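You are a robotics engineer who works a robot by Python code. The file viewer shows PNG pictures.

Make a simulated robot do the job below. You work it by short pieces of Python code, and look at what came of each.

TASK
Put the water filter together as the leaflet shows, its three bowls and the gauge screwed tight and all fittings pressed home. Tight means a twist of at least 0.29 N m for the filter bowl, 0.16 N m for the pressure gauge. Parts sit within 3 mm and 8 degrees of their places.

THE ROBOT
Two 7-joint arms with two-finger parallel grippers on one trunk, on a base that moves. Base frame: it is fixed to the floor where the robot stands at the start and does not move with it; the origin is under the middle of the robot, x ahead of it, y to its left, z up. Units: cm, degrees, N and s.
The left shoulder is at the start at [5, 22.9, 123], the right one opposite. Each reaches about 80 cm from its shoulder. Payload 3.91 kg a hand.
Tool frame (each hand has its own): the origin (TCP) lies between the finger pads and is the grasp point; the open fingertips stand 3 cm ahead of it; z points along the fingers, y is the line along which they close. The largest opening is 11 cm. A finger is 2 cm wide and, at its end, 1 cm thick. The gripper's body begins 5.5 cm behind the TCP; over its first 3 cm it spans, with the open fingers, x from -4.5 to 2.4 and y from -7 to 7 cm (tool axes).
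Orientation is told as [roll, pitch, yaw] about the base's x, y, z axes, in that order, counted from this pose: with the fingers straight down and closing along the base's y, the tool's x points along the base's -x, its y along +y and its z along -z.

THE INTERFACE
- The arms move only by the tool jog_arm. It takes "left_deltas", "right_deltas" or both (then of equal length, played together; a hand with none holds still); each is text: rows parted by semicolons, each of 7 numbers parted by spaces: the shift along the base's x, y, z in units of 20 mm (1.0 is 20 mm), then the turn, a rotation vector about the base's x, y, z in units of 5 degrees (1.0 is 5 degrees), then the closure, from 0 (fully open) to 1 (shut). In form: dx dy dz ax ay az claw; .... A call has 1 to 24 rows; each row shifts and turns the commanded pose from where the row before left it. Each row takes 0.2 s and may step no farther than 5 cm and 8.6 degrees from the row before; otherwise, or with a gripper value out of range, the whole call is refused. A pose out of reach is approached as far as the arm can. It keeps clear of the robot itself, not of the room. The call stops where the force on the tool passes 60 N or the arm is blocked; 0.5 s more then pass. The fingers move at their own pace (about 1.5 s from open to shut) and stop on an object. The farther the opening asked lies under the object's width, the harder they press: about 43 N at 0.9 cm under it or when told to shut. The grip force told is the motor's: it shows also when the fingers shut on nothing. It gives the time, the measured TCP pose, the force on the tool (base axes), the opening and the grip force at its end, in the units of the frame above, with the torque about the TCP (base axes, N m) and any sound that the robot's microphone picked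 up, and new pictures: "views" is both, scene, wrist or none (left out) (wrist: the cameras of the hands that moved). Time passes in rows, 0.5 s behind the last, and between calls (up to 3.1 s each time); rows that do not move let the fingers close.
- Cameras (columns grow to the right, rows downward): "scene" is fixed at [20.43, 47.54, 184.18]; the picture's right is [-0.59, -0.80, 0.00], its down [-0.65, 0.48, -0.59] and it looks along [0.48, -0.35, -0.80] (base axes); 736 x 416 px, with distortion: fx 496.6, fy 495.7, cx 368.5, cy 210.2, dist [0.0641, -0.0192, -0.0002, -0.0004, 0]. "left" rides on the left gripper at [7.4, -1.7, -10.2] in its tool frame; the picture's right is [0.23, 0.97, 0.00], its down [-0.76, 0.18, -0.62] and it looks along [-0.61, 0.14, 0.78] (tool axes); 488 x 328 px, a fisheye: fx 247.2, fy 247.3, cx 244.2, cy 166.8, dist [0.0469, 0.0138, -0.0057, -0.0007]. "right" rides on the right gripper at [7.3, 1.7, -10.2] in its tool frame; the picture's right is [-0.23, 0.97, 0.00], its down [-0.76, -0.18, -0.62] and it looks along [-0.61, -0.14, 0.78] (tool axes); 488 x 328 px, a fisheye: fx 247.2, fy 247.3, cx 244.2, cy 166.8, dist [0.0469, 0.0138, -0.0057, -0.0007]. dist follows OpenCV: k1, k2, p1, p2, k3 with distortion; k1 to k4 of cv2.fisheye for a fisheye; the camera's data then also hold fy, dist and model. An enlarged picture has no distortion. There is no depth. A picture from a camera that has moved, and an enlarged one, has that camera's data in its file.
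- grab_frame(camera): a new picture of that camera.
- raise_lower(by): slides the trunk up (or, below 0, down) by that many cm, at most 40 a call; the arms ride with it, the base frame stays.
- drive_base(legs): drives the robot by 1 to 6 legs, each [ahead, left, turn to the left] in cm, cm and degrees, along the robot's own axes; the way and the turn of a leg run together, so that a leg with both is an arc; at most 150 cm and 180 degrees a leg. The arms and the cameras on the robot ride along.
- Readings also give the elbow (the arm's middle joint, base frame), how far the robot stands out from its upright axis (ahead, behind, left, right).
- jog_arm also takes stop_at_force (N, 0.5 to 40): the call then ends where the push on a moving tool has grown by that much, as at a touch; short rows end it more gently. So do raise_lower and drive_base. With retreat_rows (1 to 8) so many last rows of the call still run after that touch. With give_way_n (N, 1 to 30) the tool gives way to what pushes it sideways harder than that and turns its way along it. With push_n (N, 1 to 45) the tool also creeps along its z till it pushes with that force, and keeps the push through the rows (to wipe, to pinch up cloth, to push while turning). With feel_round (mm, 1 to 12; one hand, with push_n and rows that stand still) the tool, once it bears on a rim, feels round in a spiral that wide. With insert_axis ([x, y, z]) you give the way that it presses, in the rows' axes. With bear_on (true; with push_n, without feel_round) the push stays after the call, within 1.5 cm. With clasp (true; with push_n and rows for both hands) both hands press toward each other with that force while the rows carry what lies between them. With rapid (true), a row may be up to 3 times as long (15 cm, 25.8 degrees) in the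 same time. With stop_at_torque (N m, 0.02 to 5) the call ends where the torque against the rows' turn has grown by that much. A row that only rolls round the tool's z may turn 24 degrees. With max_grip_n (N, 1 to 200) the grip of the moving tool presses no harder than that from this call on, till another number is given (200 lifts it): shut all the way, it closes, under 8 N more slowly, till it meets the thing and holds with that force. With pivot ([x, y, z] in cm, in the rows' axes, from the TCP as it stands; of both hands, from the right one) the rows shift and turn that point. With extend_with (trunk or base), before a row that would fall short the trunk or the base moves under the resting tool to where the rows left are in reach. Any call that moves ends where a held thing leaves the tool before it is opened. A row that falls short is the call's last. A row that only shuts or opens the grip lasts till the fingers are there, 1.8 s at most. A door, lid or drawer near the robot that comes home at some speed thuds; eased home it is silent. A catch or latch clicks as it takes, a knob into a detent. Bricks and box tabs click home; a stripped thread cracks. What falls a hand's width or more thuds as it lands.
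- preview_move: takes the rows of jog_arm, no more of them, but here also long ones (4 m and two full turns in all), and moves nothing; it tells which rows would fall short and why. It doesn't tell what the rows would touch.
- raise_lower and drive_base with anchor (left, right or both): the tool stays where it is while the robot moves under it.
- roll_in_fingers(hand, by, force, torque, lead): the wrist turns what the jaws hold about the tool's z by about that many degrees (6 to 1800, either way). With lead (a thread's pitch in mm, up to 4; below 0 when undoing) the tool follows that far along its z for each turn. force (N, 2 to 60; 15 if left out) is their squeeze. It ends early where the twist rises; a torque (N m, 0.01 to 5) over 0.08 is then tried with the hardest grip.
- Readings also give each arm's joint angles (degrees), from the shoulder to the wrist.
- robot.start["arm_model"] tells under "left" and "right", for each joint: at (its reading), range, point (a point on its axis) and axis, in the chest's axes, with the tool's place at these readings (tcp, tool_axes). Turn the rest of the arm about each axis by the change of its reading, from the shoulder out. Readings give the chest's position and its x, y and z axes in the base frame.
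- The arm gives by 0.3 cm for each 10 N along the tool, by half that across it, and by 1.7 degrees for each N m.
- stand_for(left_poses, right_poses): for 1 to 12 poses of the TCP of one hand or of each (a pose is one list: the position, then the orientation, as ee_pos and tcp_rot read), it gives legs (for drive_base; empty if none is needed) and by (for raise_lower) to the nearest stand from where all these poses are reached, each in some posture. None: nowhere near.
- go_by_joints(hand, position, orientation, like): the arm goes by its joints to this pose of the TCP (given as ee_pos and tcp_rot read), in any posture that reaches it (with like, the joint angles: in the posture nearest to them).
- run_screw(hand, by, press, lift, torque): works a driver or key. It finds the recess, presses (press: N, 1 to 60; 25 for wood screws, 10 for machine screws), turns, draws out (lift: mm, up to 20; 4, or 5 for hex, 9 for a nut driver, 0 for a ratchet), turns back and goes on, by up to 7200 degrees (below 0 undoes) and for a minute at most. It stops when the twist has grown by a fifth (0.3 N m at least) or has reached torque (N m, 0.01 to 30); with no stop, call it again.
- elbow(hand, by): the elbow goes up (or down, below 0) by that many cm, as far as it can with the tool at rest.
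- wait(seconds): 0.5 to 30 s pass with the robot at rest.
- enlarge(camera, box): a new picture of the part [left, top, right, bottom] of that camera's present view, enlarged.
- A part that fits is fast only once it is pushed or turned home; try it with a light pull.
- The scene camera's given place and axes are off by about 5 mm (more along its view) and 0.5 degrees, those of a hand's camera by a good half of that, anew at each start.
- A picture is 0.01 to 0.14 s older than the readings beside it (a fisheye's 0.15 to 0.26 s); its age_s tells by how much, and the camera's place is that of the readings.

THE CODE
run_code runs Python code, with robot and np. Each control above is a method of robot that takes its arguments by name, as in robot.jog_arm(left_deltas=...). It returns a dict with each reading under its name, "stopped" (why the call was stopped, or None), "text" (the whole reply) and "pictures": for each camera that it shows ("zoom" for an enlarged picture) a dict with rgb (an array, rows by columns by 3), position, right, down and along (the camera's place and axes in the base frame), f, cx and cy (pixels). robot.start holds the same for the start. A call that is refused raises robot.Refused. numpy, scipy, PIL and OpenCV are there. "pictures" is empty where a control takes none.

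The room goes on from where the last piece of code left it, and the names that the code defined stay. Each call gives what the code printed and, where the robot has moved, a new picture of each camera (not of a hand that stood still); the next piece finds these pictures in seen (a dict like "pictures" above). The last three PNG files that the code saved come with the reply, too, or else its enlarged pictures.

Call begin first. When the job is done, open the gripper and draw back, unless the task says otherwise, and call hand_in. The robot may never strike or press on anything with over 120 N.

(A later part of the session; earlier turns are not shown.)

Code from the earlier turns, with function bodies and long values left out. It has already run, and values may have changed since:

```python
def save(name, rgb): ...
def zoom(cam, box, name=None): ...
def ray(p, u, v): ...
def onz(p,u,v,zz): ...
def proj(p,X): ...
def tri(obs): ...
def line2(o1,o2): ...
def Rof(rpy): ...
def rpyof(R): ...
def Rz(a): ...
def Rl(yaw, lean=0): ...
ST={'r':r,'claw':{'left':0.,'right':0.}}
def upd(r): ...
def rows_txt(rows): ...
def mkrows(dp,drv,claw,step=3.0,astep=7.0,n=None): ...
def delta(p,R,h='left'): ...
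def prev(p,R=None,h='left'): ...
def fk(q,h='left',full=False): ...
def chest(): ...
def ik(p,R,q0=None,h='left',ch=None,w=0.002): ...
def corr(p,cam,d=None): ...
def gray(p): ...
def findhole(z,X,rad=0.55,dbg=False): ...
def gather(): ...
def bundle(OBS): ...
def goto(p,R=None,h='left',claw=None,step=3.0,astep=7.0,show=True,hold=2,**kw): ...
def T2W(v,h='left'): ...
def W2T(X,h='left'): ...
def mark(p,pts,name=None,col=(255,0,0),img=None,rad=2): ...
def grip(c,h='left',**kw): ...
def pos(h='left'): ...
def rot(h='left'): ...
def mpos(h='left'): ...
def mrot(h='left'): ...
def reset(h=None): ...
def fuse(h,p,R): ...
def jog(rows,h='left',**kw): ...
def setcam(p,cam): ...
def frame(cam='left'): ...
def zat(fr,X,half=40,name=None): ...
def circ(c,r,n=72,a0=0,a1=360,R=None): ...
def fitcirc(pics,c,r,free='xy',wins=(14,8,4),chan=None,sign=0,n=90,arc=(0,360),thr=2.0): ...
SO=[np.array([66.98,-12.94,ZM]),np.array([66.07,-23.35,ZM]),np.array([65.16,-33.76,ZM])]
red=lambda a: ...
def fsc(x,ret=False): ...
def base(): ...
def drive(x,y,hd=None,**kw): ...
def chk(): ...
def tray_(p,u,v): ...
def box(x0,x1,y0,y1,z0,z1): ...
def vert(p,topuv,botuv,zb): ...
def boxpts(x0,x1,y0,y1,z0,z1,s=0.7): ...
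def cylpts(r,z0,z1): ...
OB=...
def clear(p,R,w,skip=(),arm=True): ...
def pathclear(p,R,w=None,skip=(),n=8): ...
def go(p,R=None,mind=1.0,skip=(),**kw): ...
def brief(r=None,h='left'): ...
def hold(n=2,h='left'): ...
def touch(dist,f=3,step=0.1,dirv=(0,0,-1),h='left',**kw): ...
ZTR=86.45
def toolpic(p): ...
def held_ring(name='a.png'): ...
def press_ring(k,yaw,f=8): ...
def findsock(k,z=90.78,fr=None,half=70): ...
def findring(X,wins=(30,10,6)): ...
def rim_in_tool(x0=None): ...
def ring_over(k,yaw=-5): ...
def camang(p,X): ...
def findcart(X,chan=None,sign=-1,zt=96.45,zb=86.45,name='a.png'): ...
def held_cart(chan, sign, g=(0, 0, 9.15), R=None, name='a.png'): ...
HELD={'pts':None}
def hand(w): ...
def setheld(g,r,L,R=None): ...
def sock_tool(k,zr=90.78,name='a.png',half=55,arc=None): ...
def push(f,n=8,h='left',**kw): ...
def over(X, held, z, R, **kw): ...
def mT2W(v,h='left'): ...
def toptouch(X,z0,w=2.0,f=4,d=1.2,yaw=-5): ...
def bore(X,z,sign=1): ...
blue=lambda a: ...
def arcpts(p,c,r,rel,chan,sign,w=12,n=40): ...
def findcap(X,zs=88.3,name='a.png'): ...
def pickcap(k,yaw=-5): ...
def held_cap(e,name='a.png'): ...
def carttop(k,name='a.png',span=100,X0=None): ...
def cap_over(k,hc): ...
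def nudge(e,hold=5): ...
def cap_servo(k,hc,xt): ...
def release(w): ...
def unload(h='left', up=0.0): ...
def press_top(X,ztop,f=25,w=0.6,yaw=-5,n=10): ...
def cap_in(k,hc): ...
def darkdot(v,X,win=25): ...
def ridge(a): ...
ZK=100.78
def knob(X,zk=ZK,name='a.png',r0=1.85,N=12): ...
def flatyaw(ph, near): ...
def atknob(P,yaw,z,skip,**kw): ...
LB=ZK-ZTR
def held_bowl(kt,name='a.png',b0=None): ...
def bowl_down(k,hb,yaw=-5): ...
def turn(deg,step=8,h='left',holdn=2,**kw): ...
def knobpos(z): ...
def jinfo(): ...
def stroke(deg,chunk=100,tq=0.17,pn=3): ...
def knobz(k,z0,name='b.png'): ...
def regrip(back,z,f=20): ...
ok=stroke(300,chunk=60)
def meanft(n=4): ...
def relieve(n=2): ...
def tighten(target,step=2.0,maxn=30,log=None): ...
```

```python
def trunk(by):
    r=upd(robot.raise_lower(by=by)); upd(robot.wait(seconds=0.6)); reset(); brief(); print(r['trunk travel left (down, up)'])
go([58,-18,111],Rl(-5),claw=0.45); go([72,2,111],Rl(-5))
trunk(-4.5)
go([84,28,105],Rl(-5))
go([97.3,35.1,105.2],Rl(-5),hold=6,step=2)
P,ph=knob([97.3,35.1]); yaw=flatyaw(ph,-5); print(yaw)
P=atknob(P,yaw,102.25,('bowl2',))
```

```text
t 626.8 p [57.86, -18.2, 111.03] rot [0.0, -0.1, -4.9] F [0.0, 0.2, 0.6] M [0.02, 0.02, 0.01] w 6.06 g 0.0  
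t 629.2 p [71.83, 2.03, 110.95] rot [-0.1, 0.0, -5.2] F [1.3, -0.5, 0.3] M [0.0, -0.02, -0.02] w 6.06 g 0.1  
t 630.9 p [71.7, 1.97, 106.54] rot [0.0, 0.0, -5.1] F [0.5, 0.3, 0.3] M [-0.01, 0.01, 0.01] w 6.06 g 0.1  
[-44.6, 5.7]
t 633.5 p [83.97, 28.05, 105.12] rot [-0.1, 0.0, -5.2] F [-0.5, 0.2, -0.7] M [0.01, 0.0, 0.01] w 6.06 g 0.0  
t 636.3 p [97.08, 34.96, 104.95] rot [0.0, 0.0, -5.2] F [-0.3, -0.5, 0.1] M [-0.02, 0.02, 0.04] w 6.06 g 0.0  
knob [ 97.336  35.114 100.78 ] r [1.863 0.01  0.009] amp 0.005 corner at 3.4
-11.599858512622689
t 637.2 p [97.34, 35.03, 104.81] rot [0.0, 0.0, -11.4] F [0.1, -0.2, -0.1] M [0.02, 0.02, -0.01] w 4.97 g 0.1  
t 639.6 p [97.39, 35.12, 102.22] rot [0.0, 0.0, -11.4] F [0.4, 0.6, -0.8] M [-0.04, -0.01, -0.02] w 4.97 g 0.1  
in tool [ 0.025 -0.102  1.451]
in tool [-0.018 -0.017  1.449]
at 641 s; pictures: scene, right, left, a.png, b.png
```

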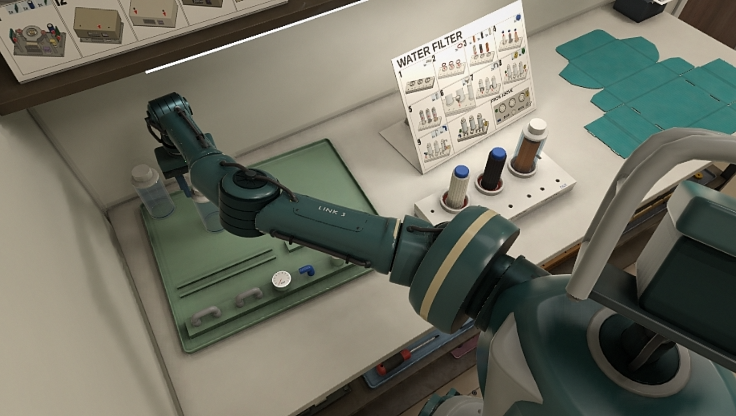

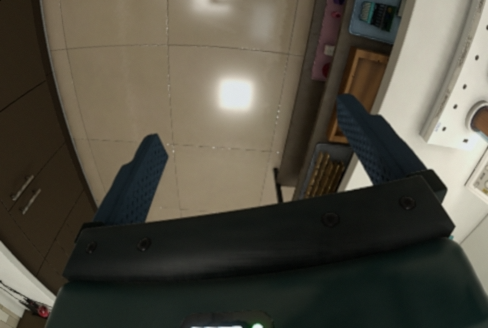

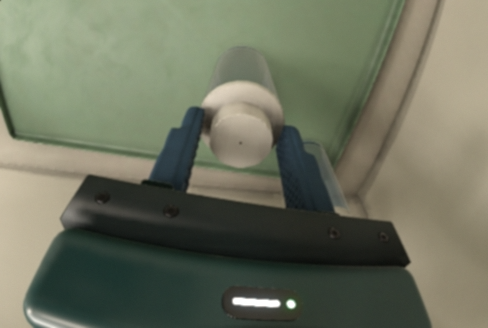

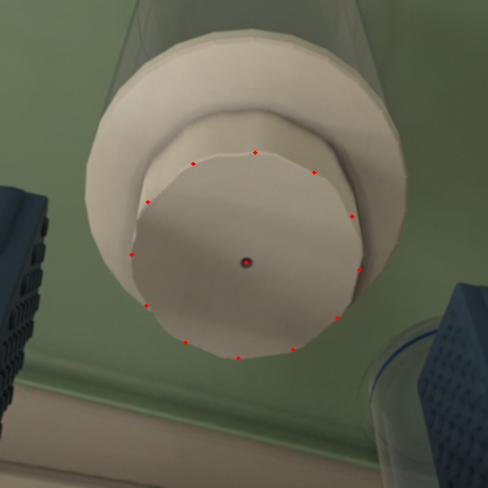

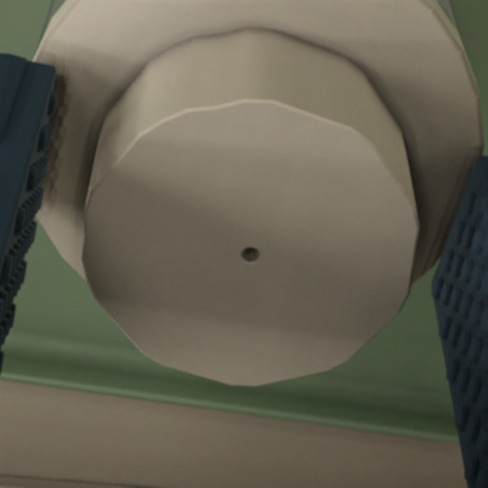

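```python
kt=W2T(P); grip(1.0,max_grip_n=40); hold(2); brief(); OB.pop('bowl2')
goto(pos()+[0,0,2],None,step=0.7,hold=4)
K,hb=held_bowl(kt); setheld(hb,3.0,LB)
go([92,27,105.2],Rl(-10),step=2)
go([84,10,105.4],Rl(-5),step=2.5)
go([78,2,106],Rl(-5),step=2.5)
go([74,-1,113.5],Rl(-5),step=2.5)
trunk(4.5)
go([72,-3,118.6],Rl(-5),hold=3)
K,hb=held_bowl(kt)
go([SO[1][0],SO[1][1],118.6],Rl(-5),step=2.5,hold=6,mind=0.8)
xs,v=sock_tool(1,name='b.png',half=40)
```

```text
t 641.9 p [97.38, 35.11, 102.21] rot [0.0, 0.0, -11.4] F [0.8, 0.0, 0.7] M [0.04, 0.04, 0.01] w 3.48 g 43.1  
t 642.4 p [97.38, 35.11, 102.21] rot [0.0, 0.0, -11.4] F [-0.7, -0.4, 0.0] M [0.01, -0.01, -0.02] w 3.48 g 42.9  
t 643.9 p [97.39, 35.08, 104.15] rot [0.0, 0.0, -11.4] F [-0.3, -0.1, -1.2] M [0.01, 0.05, -0.01] w 3.48 g 42.9  
knob [0.069 0.029 1.449] blue line [ 0.073  0.034 15.209] (0.99, 90) tilt [0.014 0.02 ]
t 645.5 p [91.9, 26.9, 105.33] rot [0.1, 0.0, -10.0] F [0.8, -0.7, -1.1] M [0.0, -0.01, 0.0] w 3.48 g 43.2  
t 647.7 p [83.94, 9.99, 105.14] rot [-0.1, 0.1, -5.1] F [0.8, -0.5, -0.4] M [0.01, 0.0, 0.02] w 3.48 g 42.6  
t 649.3 p [77.89, 1.88, 106.11] rot [0.0, 0.1, -5.1] F [0.1, 0.1, -0.5] M [0.0, -0.02, 0.0] w 3.48 g 43.1  
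t 650.6 p [73.96, -1.12, 113.38] rot [-0.1, 0.1, -5.1] F [-0.1, 0.2, -0.9] M [0.01, 0.01, -0.02] w 3.48 g 43.0  
t 652.4 p [73.9, -0.93, 117.78] rot [-0.1, 0.1, -5.1] F [-1.1, -0.6, -0.8] M [0.02, -0.03, 0.01] w 3.48 g 43.5  
[-49.1, 1.2]
t 653.3 p [72.17, -3.08, 118.65] rot [0.1, -0.1, -4.5] F [-0.1, -0.1, -1.3] M [0.0, 0.01, 0.03] w 3.48 g 43.4  
knob [0.05  0.043 1.449] blue line [ 0.076  0.035 15.209] (0.68, 80) tilt [ 0.108 -0.031]
t 656.4 p [66.02, -23.35, 118.64] rot [0.2, -0.1, -5.1] F [0.4, -0.2, -0.3] M [-0.01, 0.0, -0.03] w 3.48 g 42.9  
socket 1 [-0.176  0.008] (1.0, 60) [-0.118  0.008] (1.0, 51)
at 656 s; pictures: scene, right, left, a.png, b.png
```

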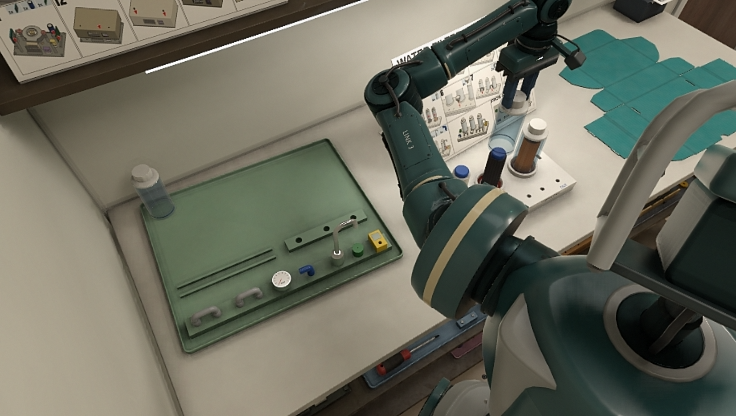

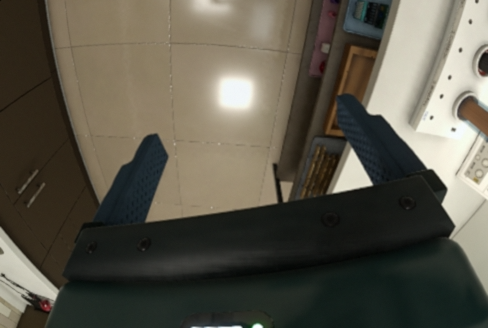

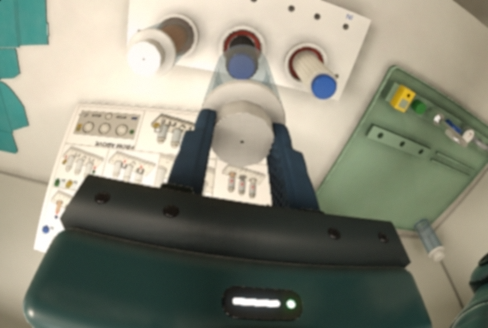

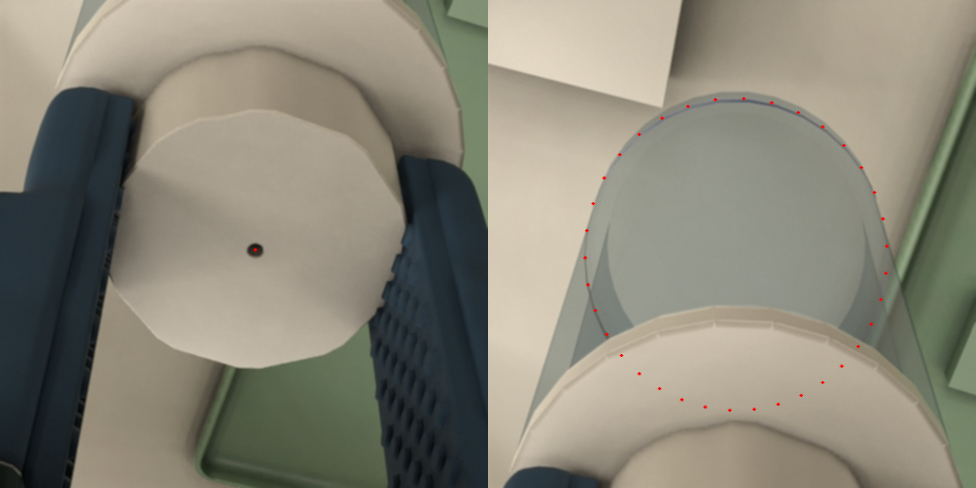

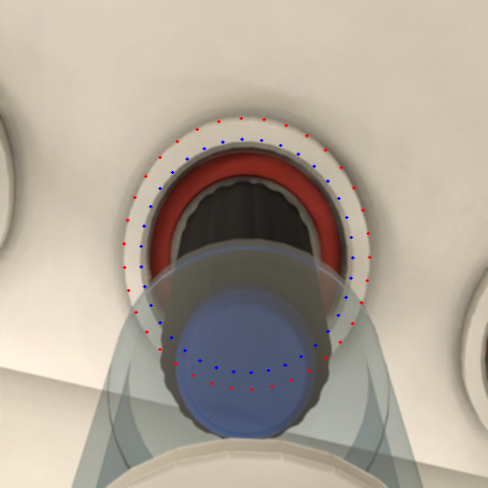

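```python
def bowl_down(k,hb,yaw=-5):
    R_=Rl(yaw); X=SO[k]+[-0.03,0,0]
    r=over(X,hb,102.0,R_,hold=3)
    r=over(X,hb,97,R_,step=0.5,hold=0,stop_at_force=3.5)
    if r['stopped']: raise RuntimeError('touched')
    r=over(X,hb,91.5,R_,step=0.6,hold=5,stop_at_force=3.5)
    if r['stopped']: raise RuntimeError('touched')
    for i in range(4):
        xs,v=sock_tool(k,half=40,arc=None); e=xs+[0.07,0,0]-T2W(hb); print('err',e)
        if np.linalg.norm(e[:2])<0.08: break
        nudge([e[0]*0.8,e[1]*0.8,0])
    r=touch(2.0,f=5,step=0.09); print('bottom z',mT2W(hb)[2])
bowl_down(1,hb)
print(relieve(3))
KX=SO[1][:2].copy()
P=knobz(1,105.1)
ok=stroke(200); print(ok)
P=knobz(1,105.0)
```

```text
t 657.3 p [66.1, -23.34, 117.72] rot [0.2, -0.1, -5.1] F [0.4, -0.5, -0.9] M [-0.01, -0.05, -0.02] w 3.48 g 42.2  
t 659.7 p [66.11, -23.48, 112.66] rot [0.2, -0.1, -5.1] F [-1.1, -0.7, -0.1] M [0.01, 0.01, -0.01] w 3.48 g 43.1  
t 663.0 p [66.01, -23.37, 107.14] rot [0.2, -0.1, -5.1] F [0.6, -0.3, -1.2] M [0.01, 0.02, 0.01] w 3.48 g 42.6  
socket 1 [-0.049 -0.012] (0.95, 44) [-0.045 -0.006] (0.93, 55)
err [ 0.066 -0.048 -0.703]
socket 1 [-0.074 -0.002] (0.98, 43) [-0.072  0.004] (0.91, 56)
err [-0.013  0.018 -0.677]
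t 666.5 p [66.13, -23.38, 106.52] rot [0.2, -0.1, -5.0] F [1.4, 1.9, -1.8] M [-0.11, 0.07, -0.03] w 3.48 g 43.7 STOP: stopped in row 8 (left hand): the force on the tool changed by as much as was asked; the commanded pose now lies on the row's line, as far along as th 
bottom z 90.74147559665866
(array([ 0.2  ,  0.867, -0.367]), array([0.   , 0.027, 0.01 ]))
knob (scene) [ 66.501 -23.068 105.301] (np.float64(359.76451568267424), np.float64(197.99304171757768))
t 672.0 p [65.92, -23.56, 106.52] rot [0.1, 0.1, -105.1] F [-1.5, -2.7, 2.0] M [0.03, 0.07, 0.03] w 3.48 g 43.0  
t 675.0 p [65.9, -23.31, 106.35] rot [0.1, 0.0, 154.7] F [-5.5, 1.7, 0.6] M [-0.09, -0.05, 0.03] w 3.48 g 43.1  
True
knob (scene) [ 66.096 -23.333 105.035] (np.float64(375.7340610495265), np.float64(209.65438540940454))
at 675 s; pictures: scene, left, a.png, b.png
```

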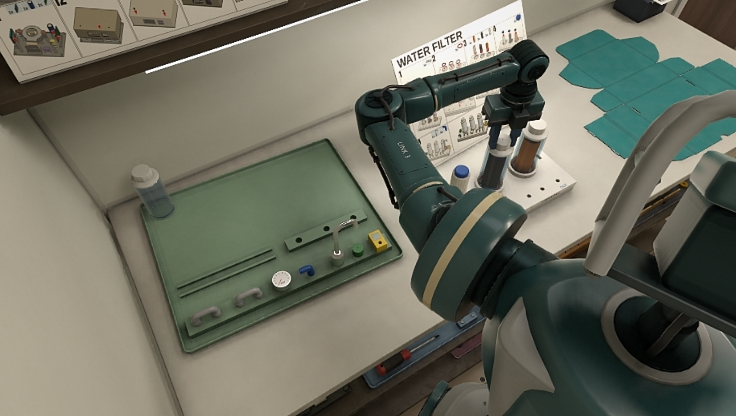

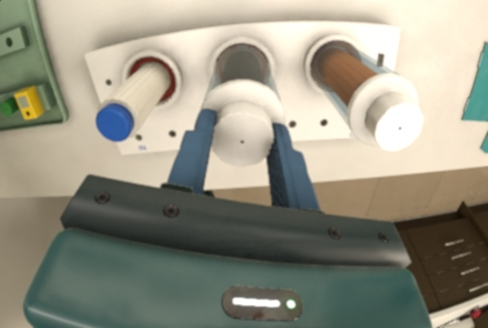

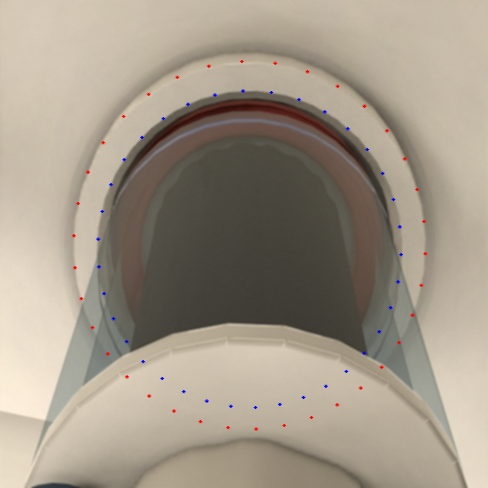

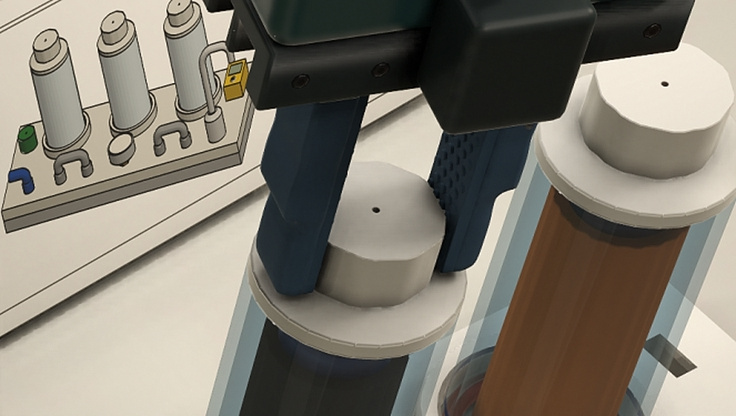

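```python
jinfo()
KX=np.array([66.05,-23.35])
regrip(255,106.5); relieve(); jinfo()
ok=stroke(300); P=knobz(1,104.8)
if ok:
    regrip(300,106.3); relieve()
    ok=stroke(300); P=knobz(1,104.6)
if ok:
    regrip(300,106.1); relieve()
    ok=stroke(300,chunk=60); P=knobz(1,104.4)
print(ok)
```

```text
[75.1, 61.1, -71.8, 92.2, 83.1, -95.2, -99.7] ["left joints allow a turn about the tool's z of: [70.0, -270.0]"]
t 676.1 p [66.02, -23.38, 106.24] rot [0.1, 0.0, 154.5] F [0.2, -0.3, -0.1] M [-0.01, -0.02, 0.03] w 4.95 g 0.2  
t 680.0 p [66.23, -23.34, 106.65] rot [0.2, -0.2, 50.2] F [0.0, 0.1, -0.3] M [0.02, 0.0, 0.03] w 4.95 g 0.0  
t 682.2 p [65.97, -23.29, 106.47] rot [-0.2, 0.2, 50.0] F [-0.5, -0.2, 0.1] M [0.0, -0.03, -0.01] w 3.7 g 21.0  
[69.0, 59.7, -63.3, 92.2, 79.6, -98.4, 155.2] ["left joints allow a turn about the tool's z of: [320.0, -10.0]"]
t 686.5 p [66.01, -23.24, 106.45] rot [-0.2, 0.2, -50.1] F [-0.6, 5.0, 1.9] M [0.01, -0.01, 0.06] w 3.7 g 20.8  
t 689.5 p [66.05, -23.35, 106.46] rot [-0.2, 0.2, -149.7] F [0.2, 2.0, 2.4] M [-0.03, 0.04, 0.08] w 3.7 g 20.7  
t 692.5 p [66.15, -23.35, 106.26] rot [-0.2, 0.2, 109.9] F [0.6, -0.5, 2.2] M [0.0, 0.0, 0.05] w 3.7 g 21.1  
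knob (scene) [ 66.082 -23.329 104.822] (np.float64(374.2551184853225), np.float64(207.39819990279636))
t 696.1 p [65.95, -23.46, 106.41] rot [-0.2, 0.1, 110.0] F [0.1, 0.5, 0.4] M [0.0, 0.02, -0.02] w 4.91 g 0.0  
t 700.1 p [66.18, -23.36, 106.6] rot [-0.1, -0.1, 50.3] F [-0.2, 0.4, -0.1] M [-0.03, -0.02, 0.03] w 4.91 g 0.1  
t 702.3 p [65.99, -23.31, 106.34] rot [-0.3, -0.2, 50.0] F [-0.3, -0.2, -0.4] M [0.01, 0.0, 0.01] w 3.71 g 20.9  
t 706.5 p [65.97, -23.29, 106.34] rot [-0.1, -0.1, -49.6] F [2.0, 2.9, 3.1] M [-0.01, 0.03, 0.06] w 3.71 g 21.0  
t 709.5 p [66.05, -23.23, 106.17] rot [-0.1, 0.0, -149.6] F [5.0, 1.5, 3.0] M [0.03, 0.05, 0.06] w 3.71 g 20.5  
t 712.5 p [66.14, -23.53, 106.11] rot [-0.1, 0.0, 110.2] F [1.0, -3.4, 3.8] M [0.04, 0.0, 0.04] w 3.71 g 20.7  
knob (scene) [ 66.083 -23.329 104.614] (np.float64(372.54451641719794), np.float64(212.9512136946007))
t 714.2 p [65.91, -23.39, 106.23] rot [-0.2, 0.1, 110.1] F [-0.3, 0.5, -0.2] M [-0.02, 0.01, 0.0] w 4.91 g 0.0  
t 718.4 p [66.03, -23.23, 106.37] rot [0.1, -0.1, 50.2] F [0.4, 0.3, 0.0] M [0.01, -0.02, -0.01] w 4.91 g 0.1  
t 720.7 p [66.07, -23.33, 106.12] rot [0.1, 0.0, 50.2] F [2.6, -2.0, -0.3] M [0.02, 0.03, -0.02] w 3.48 g 17.0  
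t 725.6 p [66.08, -23.35, 106.08] rot [-0.1, 0.0, -10.1] F [0.3, -0.5, 3.7] M [0.02, 0.03, 0.07] w 3.48 g 17.3  
t 727.6 p [66.06, -23.3, 105.92] rot [0.0, -0.1, -69.9] F [1.0, 0.1, 4.9] M [0.08, 0.02, 0.05] w 3.48 g 17.4  
t 729.6 p [66.05, -23.3, 105.87] rot [0.0, 0.0, -129.7] F [0.6, -0.4, 3.3] M [0.03, -0.01, 0.04] w 3.48 g 16.3  
t 731.6 p [66.06, -23.29, 105.94] rot [0.1, 0.0, 170.4] F [0.1, -0.4, 2.0] M [0.03, 0.01, 0.04] w 3.48 g 16.7  
t 733.3 p [66.06, -23.28, 105.92] rot [0.1, 0.1, 137.4] F [0.2, 0.4, -0.3] M [-0.09, 0.0, -0.16] w 3.48 g 17.3 STOP: stopped in row 6 (left hand): the torque grew by the amount asked; the commanded pose is now the measured one 
knob (scene) [ 66.084 -23.328 104.434] (np.float64(370.7832686070364), np.float64(209.3669099874141))
False
at 733 s; pictures: scene, left, b.png
```

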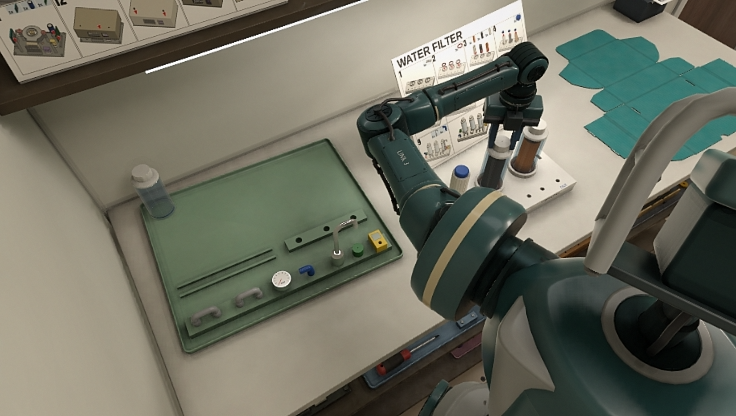

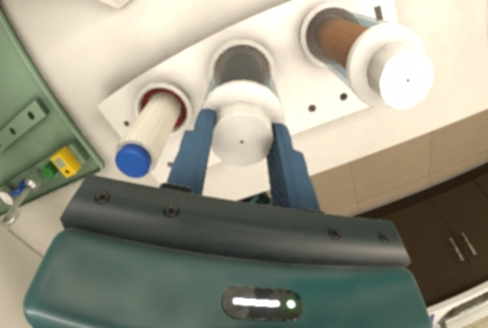

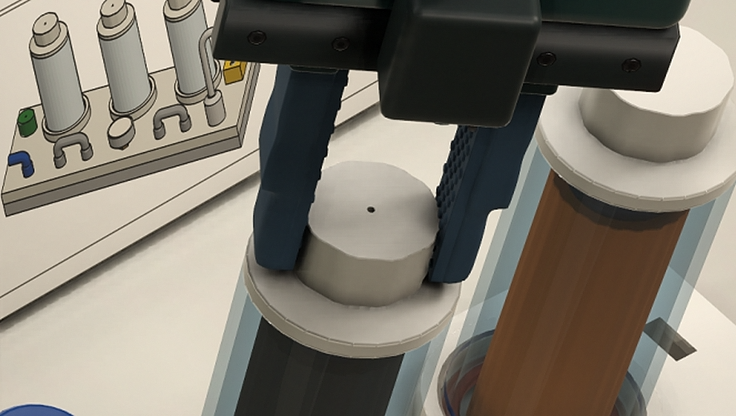

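```python
regrip(180,106.0,f=45)
print(relieve(3))
tighten(0.33,step=2,maxn=14)
tighten(0.40,step=1.2,maxn=8)
print(meanft(6))
grip(0.55); hold(2); reset(); HELD['pts']=None
P=knobz(1,104.3)
OB['c1']=(SO[1][0],SO[1][1],3.0,104.5)
goto(pos()+[0,0,4],None,hold=1)
```

```text
t 734.0 p [66.06, -23.27, 105.91] rot [0.0, 0.1, 137.5] F [0.1, 0.0, -0.1] M [-0.03, -0.01, 0.01] w 4.99 g 0.0  
t 736.7 p [66.12, -23.36, 106.14] rot [0.0, -0.2, -42.3] F [-0.7, 0.2, -0.8] M [0.0, 0.02, 0.0] w 4.99 g 0.0  
t 738.6 p [66.14, -23.33, 106.02] rot [0.1, -0.1, -42.3] F [-0.1, 0.9, 0.7] M [0.02, 0.02, 0.0] w 3.43 g 42.6  
(array([0.133, 0.2  , 0.367]), array([0.02 , 0.003, 0.027]))
0 yaw -44.2 Mz 0.14 F [ 0.1 -0.1  2.1] w 3.43
1 yaw -46.0 Mz 0.147 F [-0.5 -0.4 -0.2] w 3.43
2 yaw -47.9 Mz 0.127 F [ 0.7  0.3 -0.2] w 3.43
3 yaw -50.0 Mz 0.213 F [-0.4  0.4 -0.6] w 3.43
4 yaw -52.0 Mz 0.227 F [ 0.2 -0.1  0. ] w 3.43
5 yaw -53.8 Mz 0.247 F [-0.6  0.1  0. ] w 3.43
6 yaw -55.9 Mz 0.273 F [0.6 2.5 0.3] w 3.43
7 yaw -58.1 Mz 0.317 F [-1.2  2.4  0.1] w 3.43
8 yaw -59.9 Mz 0.357 F [-0.5  4.7  0.2] w 3.43
0 yaw -61.0 Mz 0.34 F [-2.5  2.4  0.2] w 3.43
1 yaw -62.3 Mz 0.403 F [-2.2  2.6 -0.1] w 3.43
(array([-2.067,  2.433,  0.133]), array([-0.002, -0.012,  0.232]))
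t 760.4 p [66.16, -23.5, 106.02] rot [0.2, -0.1, -63.1] F [-0.2, -0.1, 0.1] M [-0.02, -0.02, 0.01] w 4.97 g 0.0  
knob (scene) [ 66.085 -23.327 104.42 ] (np.float64(370.60668255214966), np.float64(209.71187930467357))
t 761.9 p [66.26, -23.35, 109.97] rot [0.2, -0.1, -63.1] F [-0.7, -0.2, 0.2] M [0.01, -0.02, -0.01] w 4.97 g 0.1
at 762 s; pictures: scene, left, b.png
```

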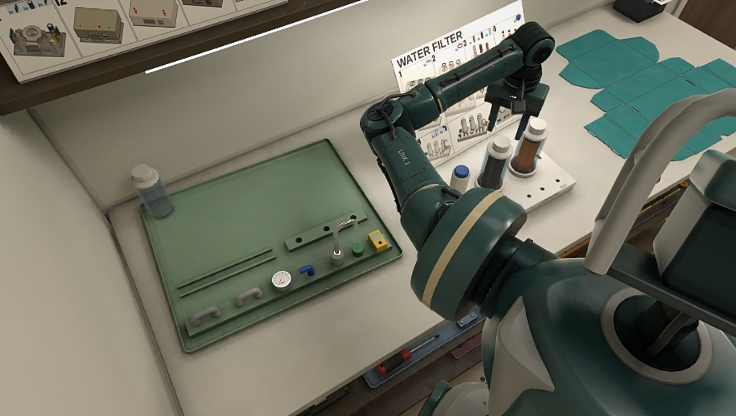

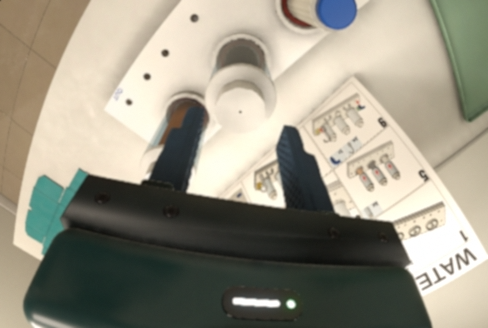

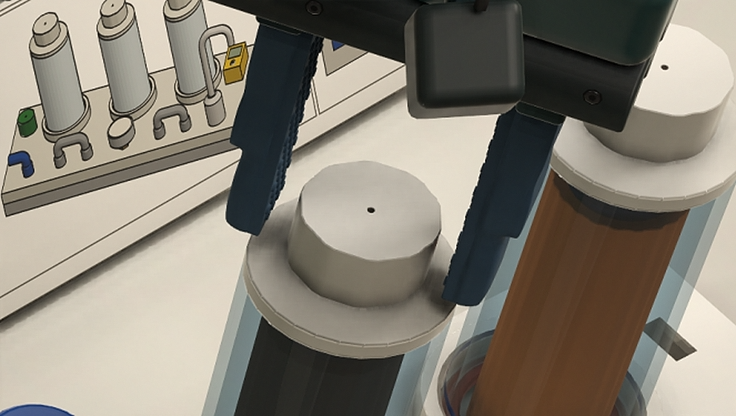

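```python
go([72,-2,111],Rl(-5),claw=0.25)
trunk(-4.5)
r=drive(20.3,24.5)
for yaw,lean in[(10,25),(15,30),(15,35)]:
    print(yaw,lean,clear([108.6,43.75,96.8],Rl(yaw,lean),8.2,skip=('bowl1',)),ik([108.6,43.75,96.8],Rl(yaw,lean))[0].round())
R_=Rl(15,30)
go([86,30,104],Rl(10,20))
go([100,41.4,103],R_,hold=6); jinfo(); print(ST['r']['left_elbow'])
fr=frame(); X0=np.array([108.6,43.75,ZK]); v=zat(fr,X0,50); P1=onz(v,*darkdot(v,X0,45),ZK); print(P1)
vb=zat(fr,[108.6,43.75,87],40)
bl=lambda a:a[...,2]-a[...,1]*0.5-a[...,0]*0.5-0.4*a.mean(2)
a=camang(vb,X0); x,q=fitcirc([vb],[108.6,43.75,87.02],2.93,'xy',chan=bl,sign=-1,wins=(20,8,4),thr=0.4,arc=(a-70,a+70)); print(x,q)
save('a.png',np.hstack([mark(v,[P1]),mark(vb,circ(x[:3],2.93,24),rad=1)]))
```

```text
t 764.3 p [71.98, -2.02, 110.89] rot [0.0, 0.1, -4.5] F [-0.2, 0.1, -0.1] M [-0.02, -0.01, 0.03] w 8.23 g 0.0  
t 766.0 p [72.05, -2.02, 106.34] rot [0.1, 0.1, -4.6] F [-0.7, 0.3, 0.6] M [-0.01, 0.0, 0.0] w 8.23 g 0.2  
[-44.1, 6.2]
t 767.5 p [73.16, 8.28, 106.34] rot [0.0, 0.1, -4.5] F [0.5, 0.4, 0.2] M [-0.02, 0.0, 0.03] w 8.23 g 0.0  
base [21.09, 24.95, -75.7]
10 25 [('fing-backwall', 2.7), ('motor-backwall', 3.6), ('body-backwall', 4.9)] [  94.  107. -118.   32.  105.  -52.   11.]
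15 30 [('fing-backwall', 2.1), ('motor-backwall', 4.0), ('body-backwall', 4.9)] [  83.  109. -115.   42.  103.  -43.   26.]
15 35 [('fing-backwall', 2.0), ('motor-backwall', 4.6), ('fing-leftwall', 5.3)] [  77.  112. -114.   49.   98.  -35.   35.]
t 770.3 p [85.96, 30.06, 103.85] rot [-0.2, -20.1, 10.0] F [0.4, 0.1, 0.0] M [0.01, -0.02, 0.03] w 8.23 g 0.1  
t 773.0 p [99.72, 41.41, 103.09] rot [0.1, -29.8, 14.6] F [0.5, -0.5, -0.7] M [-0.05, -0.02, 0.0] w 8.23 g 0.1  
[64.3, 130.7, -95.0, 82.5, 86.3, -46.9, 51.1] ["left joints allow a turn about the tool's z of: [220.0, -120.0]"]
[63.84, 48.02, 129.93]
[108.737  43.803 100.78 ]
[108.937  43.872  87.02    2.93 ] (1.0, 90)
at 773 s; pictures: scene, right, left, a.png
```

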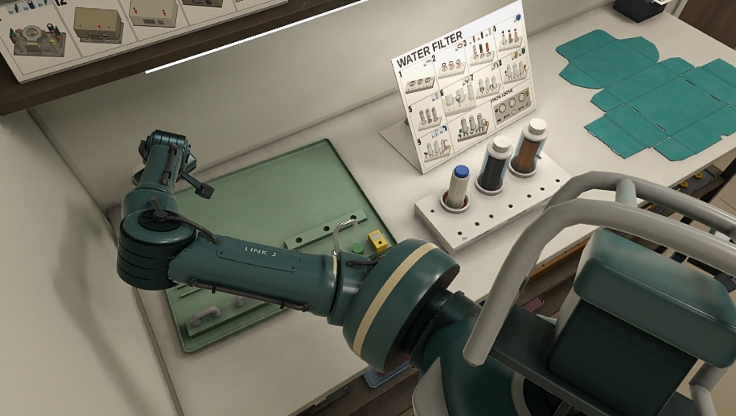

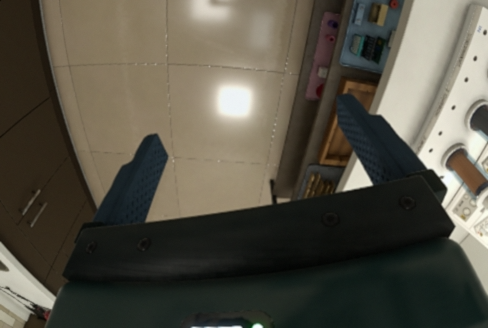

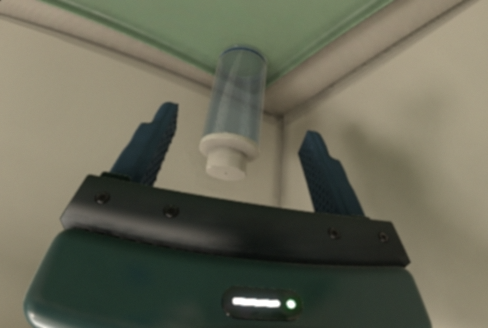

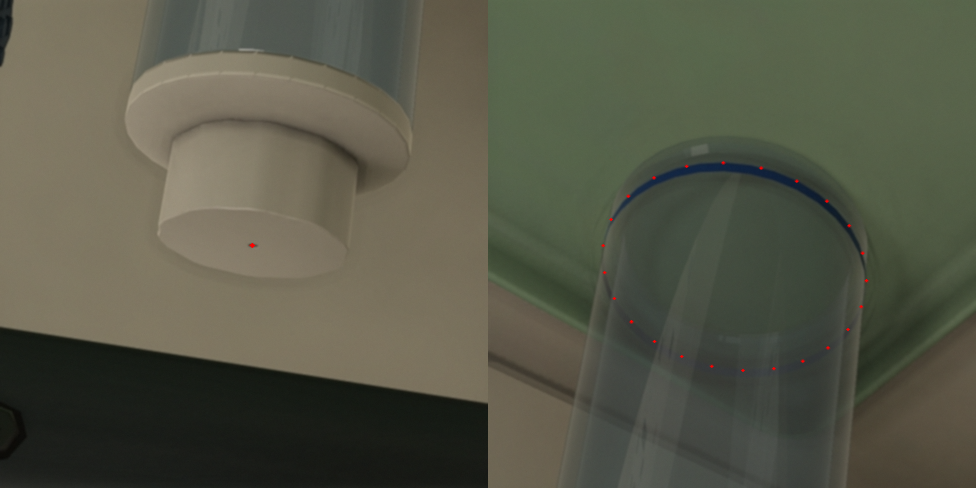

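```python
Xb=np.array([108.8,43.83,96.8]); OB['bowl1']=(108.8,43.83,3.0,100.9); tz=R_[:,2]
go(Xb-7*tz,R_,skip=('bowl1',),hold=3,step=2)
go(Xb,R_,skip=('bowl1',),hold=6,step=0.8,stop_at_force=4)
def bowlfoot(X,name='a.png',z=87.02):
    vb=zat(frame(),[X[0],X[1],z],45); a=camang(vb,X)
    x,q=fitcirc([vb],[X[0],X[1],z],2.93,'xy',chan=bl,sign=-1,wins=(20,8,4),thr=0.4,arc=(a-70,a+70)); print('foot',x,q)
    mark(vb,circ(x[:3],2.93,24),name,rad=1); return x[:3]
Xf=bowlfoot(Xb); print(W2T([Xf[0],Xf[1],96.8])); jinfo()
```

```text
t 774.3 p [105.38, 42.71, 102.94] rot [0.2, -29.9, 15.2] F [0.1, -0.3, -0.1] M [0.0, 0.03, 0.01] w 8.23 g 0.0  
t 778.5 p [109.04, 43.87, 96.82] rot [0.2, -29.9, 15.2] F [0.7, 0.5, -0.2] M [-0.03, 0.0, -0.01] w 8.23 g 0.1  
foot [108.571  43.772  87.02    2.93 ] (0.98, 90)
[ 0.283  0.015 -0.144]
[84.5, 108.0, -116.6, 39.1, 104.3, -44.0, 24.2] ["left joints allow a turn about the tool's z of: [190.0, -150.0]"]
at 778 s; pictures: scene, left, a.png
```

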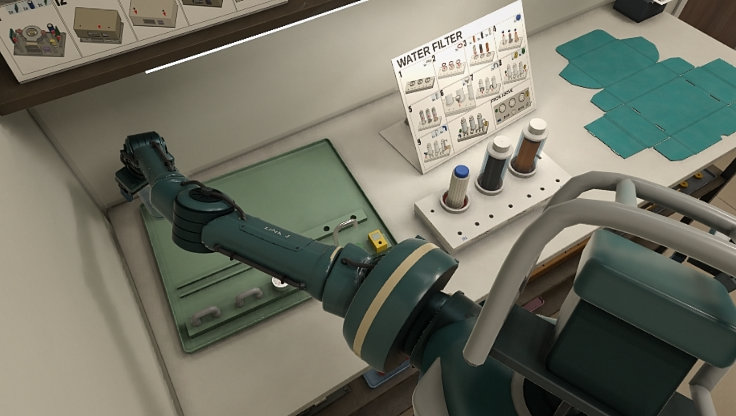

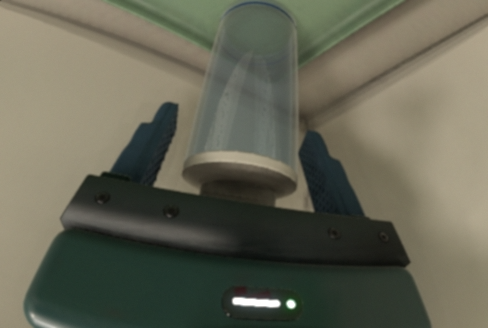

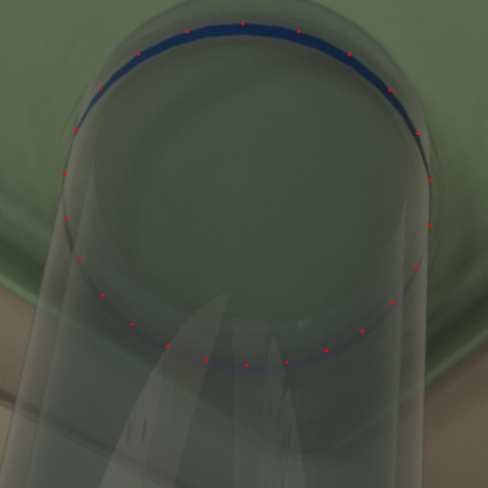

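```python
g0=W2T([Xf[0],Xf[1],ZTR]); Rc=rot().T@np.diag([-1.,1,-1]); OB.pop('bowl1')
grip(1.0,max_grip_n=25); hold(2); brief()
goto(pos()+[0,0,2.2],None,step=0.7,hold=2)
setheld(g0,3.0,LB,Rc)
go([103,39,99],R_,step=2)
go([94,22,99],R_,step=2,hold=4)
Xf=bowlfoot(T2W(g0),z=T2W(g0)[2]+0.57); print(Xf-T2W(g0))
goto([94,22,97.5],R_,hold=2)
r=touch(1.5,f=3.5,step=0.08); print(mT2W(g0))
```

```text
t 780.0 p [109.01, 43.89, 96.81] rot [-0.3, -30.1, 15.3] F [0.1, -0.7, -0.5] M [0.02, -0.01, -0.01] w 5.77 g 22.5  
t 780.5 p [109.01, 43.89, 96.81] rot [-0.3, -30.1, 15.3] F [0.6, 0.2, -0.5] M [0.05, -0.01, 0.03] w 5.77 g 21.9  
t 781.8 p [108.92, 43.8, 99.05] rot [-0.4, -30.1, 15.4] F [0.3, 1.2, -0.6] M [0.02, 0.0, -0.02] w 5.77 g 22.2  
t 783.3 p [103.13, 39.1, 99.16] rot [0.2, -30.1, 14.6] F [0.0, -0.1, -1.0] M [0.01, 0.01, 0.0] w 5.77 g 22.5  
t 786.1 p [94.37, 22.03, 99.04] rot [0.2, -29.9, 14.7] F [0.4, -0.5, -0.8] M [0.01, -0.01, 0.0] w 5.77 g 21.6  
foot [93.824 22.029 89.217  2.93 ] (0.94, 90)
[-0.008  0.041  0.559]
t 786.9 p [93.97, 22.0, 97.53] rot [0.2, -29.9, 14.7] F [-0.6, -0.2, -1.3] M [0.02, 0.01, -0.02] w 5.77 g 22.1  
t 789.5 p [93.89, 21.81, 96.9] rot [0.0, -30.1, 15.1] F [-0.7, -1.4, 0.8] M [0.0, 0.04, 0.02] w 5.77 g 22.0 STOP: stopped in row 11 (left hand): the force on the tool changed by as much as was asked; the commanded pose now lies on the row's line, as far along as t 
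[93.602 21.742 86.533]
at 790 s; pictures: scene, left, a.png
```

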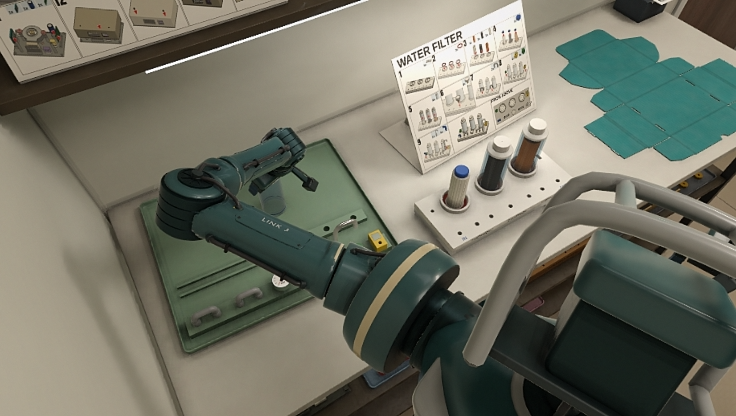

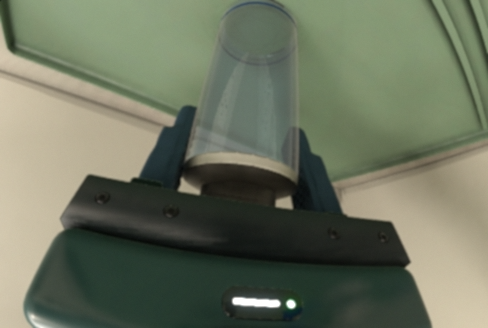

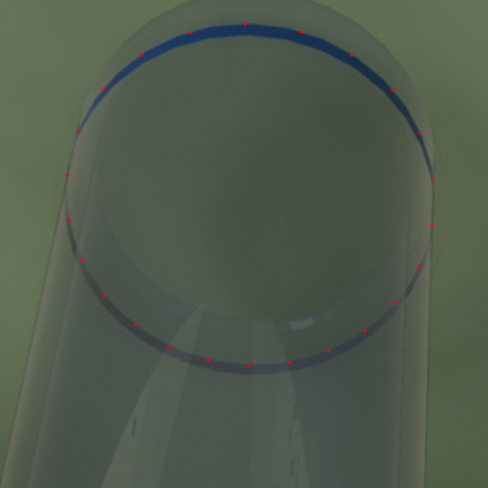

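```python
Xb=mT2W(g0); release(8.2); hold(2)
OB['bowl1']=(Xb[0],Xb[1],3.0,100.9)
go(pos()-10*tz,R_,skip=('bowl1',),step=1.5)
go([82,22,105],Rl(-5))
r=drive(19.3,15)
go([Xb[0],Xb[1],105.2],Rl(-5),hold=6,step=2,claw=0.5)
P,ph=knob(Xb); yaw=flatyaw(ph,-5); print(yaw)
P=atknob(P,yaw,102.3,('bowl1',))
```

```text
t 790.5 p [93.89, 21.81, 96.9] rot [0.0, -30.1, 15.1] F [-0.5, -0.5, 0.5] M [-0.01, 0.02, -0.01] w 8.16 g 0.0  
t 793.3 p [88.9, 20.77, 105.62] rot [-0.1, -30.1, 15.1] F [0.0, 0.3, 0.4] M [0.01, -0.03, 0.01] w 8.16 g 0.1  
t 794.9 p [81.81, 21.99, 105.0] rot [-0.1, -0.2, -5.2] F [0.1, 0.4, 0.2] M [-0.02, 0.02, -0.02] w 8.16 g 0.0  
t 796.4 p [80.03, 12.29, 105.06] rot [0.0, -0.2, -5.0] F [0.2, 0.2, 0.9] M [-0.01, -0.02, 0.01] w 8.16 g 0.1  
base [18.61, 14.92, -75.7]
t 800.0 p [93.75, 21.48, 105.18] rot [-0.1, 0.1, -4.9] F [1.4, -0.2, -0.1] M [-0.02, -0.01, -0.01] w 5.51 g 0.1  
knob [ 93.526  21.871 100.78 ] r [1.858 0.013 0.004] amp 0.007 corner at 10.2
-4.765018968237982
t 800.9 p [93.4, 21.9, 104.88] rot [-0.1, 0.1, -4.9] F [-0.4, 0.1, 1.2] M [0.02, 0.01, 0.02] w 4.91 g 0.1  
t 803.4 p [93.51, 21.99, 102.37] rot [-0.1, 0.1, -4.9] F [0.4, -0.5, -0.4] M [0.04, -0.01, 0.0] w 4.91 g 0.1  
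in tool [-0.016 -0.138  1.531]
in tool [-0.022 -0.143  1.541]
in tool [ 0.05  -0.011  1.574]
at 806 s; pictures: scene, right, left, a.png, b.png
```

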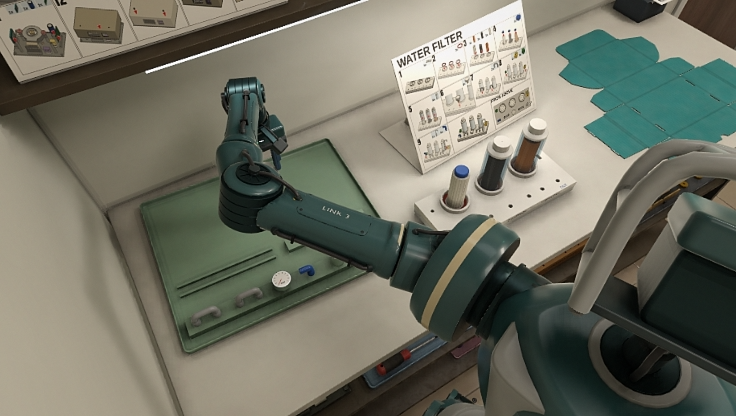

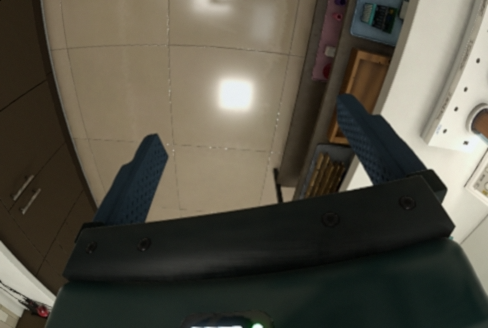

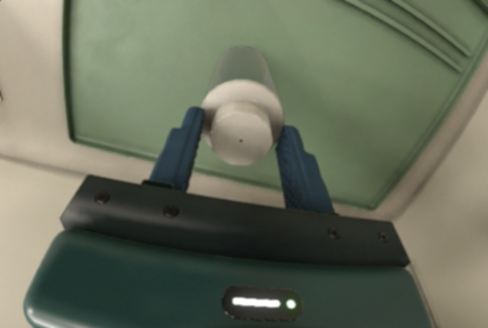

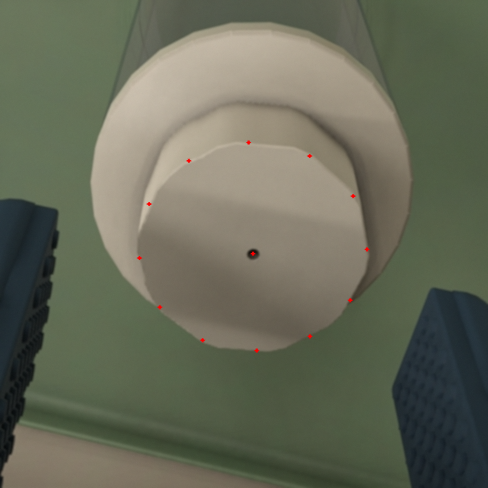

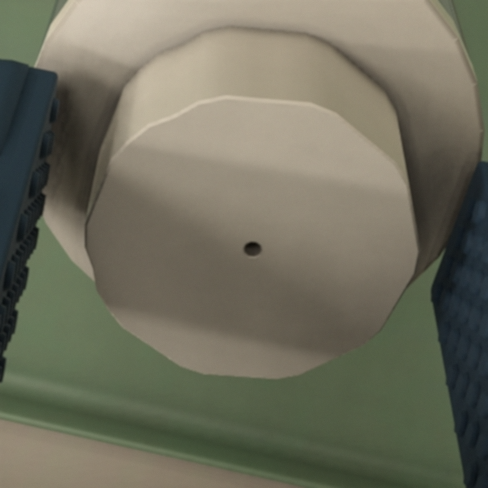

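```python
kt=W2T(P); grip(1.0,max_grip_n=40); hold(2); brief(); OB.pop('bowl1')
goto(pos()+[0,0,2],None,step=0.7,hold=4)
K,hb=held_bowl(kt); setheld(hb,3.0,LB)
go([86,10,105.4],Rl(-5),step=2.5)
go([78,2,106],Rl(-5),step=2.5)
go([74,-1,113.5],Rl(-5),step=2.5)
trunk(4.5)
go([72,-3,118.6],Rl(-5),hold=3)
K,hb=held_bowl(kt)
go([SO[0][0],SO[0][1],118.6],Rl(-5),step=2.5,hold=6,mind=0.8); jinfo()
xs,v=sock_tool(0,name='b.png',half=40)
```

```text
t 806.9 p [93.49, 21.76, 102.34] rot [0.4, -0.2, -4.9] F [-0.2, -0.6, 0.6] M [0.0, 0.02, 0.03] w 3.68 g 43.4  
t 807.4 p [93.5, 21.76, 102.34] rot [0.4, -0.2, -4.9] F [0.5, 0.0, -0.3] M [-0.01, -0.02, 0.02] w 3.68 g 42.9  
t 808.9 p [93.51, 21.95, 104.42] rot [0.4, -0.2, -4.9] F [1.0, 0.2, -0.6] M [-0.03, -0.03, -0.01] w 3.68 g 43.1  
knob [0.04  0.027 1.574] blue line [ 0.052 -0.043 15.334] (0.98, 90) tilt [ 0.051 -0.292]
t 810.6 p [85.86, 10.06, 105.33] rot [0.1, 0.1, -4.8] F [0.6, -0.1, -0.2] M [0.03, 0.02, 0.01] w 3.68 g 43.6  
t 812.1 p [78.0, 1.99, 105.89] rot [0.1, 0.0, -4.8] F [0.4, 0.3, 0.0] M [0.04, -0.01, 0.0] w 3.68 g 42.6  
  (off the aim by [-0.08 -0.08  0.57] )
t 813.5 p [73.92, -1.08, 114.07] rot [0.0, 0.0, -4.8] F [0.2, -1.0, -2.3] M [0.01, 0.0, 0.0] w 3.68 g 42.6  
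t 815.3 p [73.83, -1.07, 118.34] rot [0.0, 0.0, -5.0] F [-0.2, -0.3, -0.6] M [-0.02, 0.0, -0.01] w 3.68 g 42.9  
[-48.6, 1.7]
t 816.2 p [72.06, -2.89, 118.58] rot [0.1, 0.0, -5.0] F [0.3, -0.1, -1.0] M [0.0, 0.0, 0.0] w 3.68 g 43.1  
knob [0.024 0.036 1.574] blue line [ 0.056 -0.04  15.334] (0.7, 83) tilt [ 0.132 -0.315]
t 818.4 p [67.02, -12.84, 118.71] rot [0.1, 0.0, -5.0] F [-0.8, -0.4, -0.5] M [-0.02, 0.02, 0.02] w 3.68 g 43.3  
[71.9, 74.1, -47.5, 106.8, 92.6, -115.5, 102.2] ["left joints allow a turn about the tool's z of: [270.0, -70.0]"]
socket 0 [-0.159 -0.023] (0.97, 60) [-0.101 -0.018] (1.0, 47)
at 818 s; pictures: scene, right, left, a.png, b.png
```

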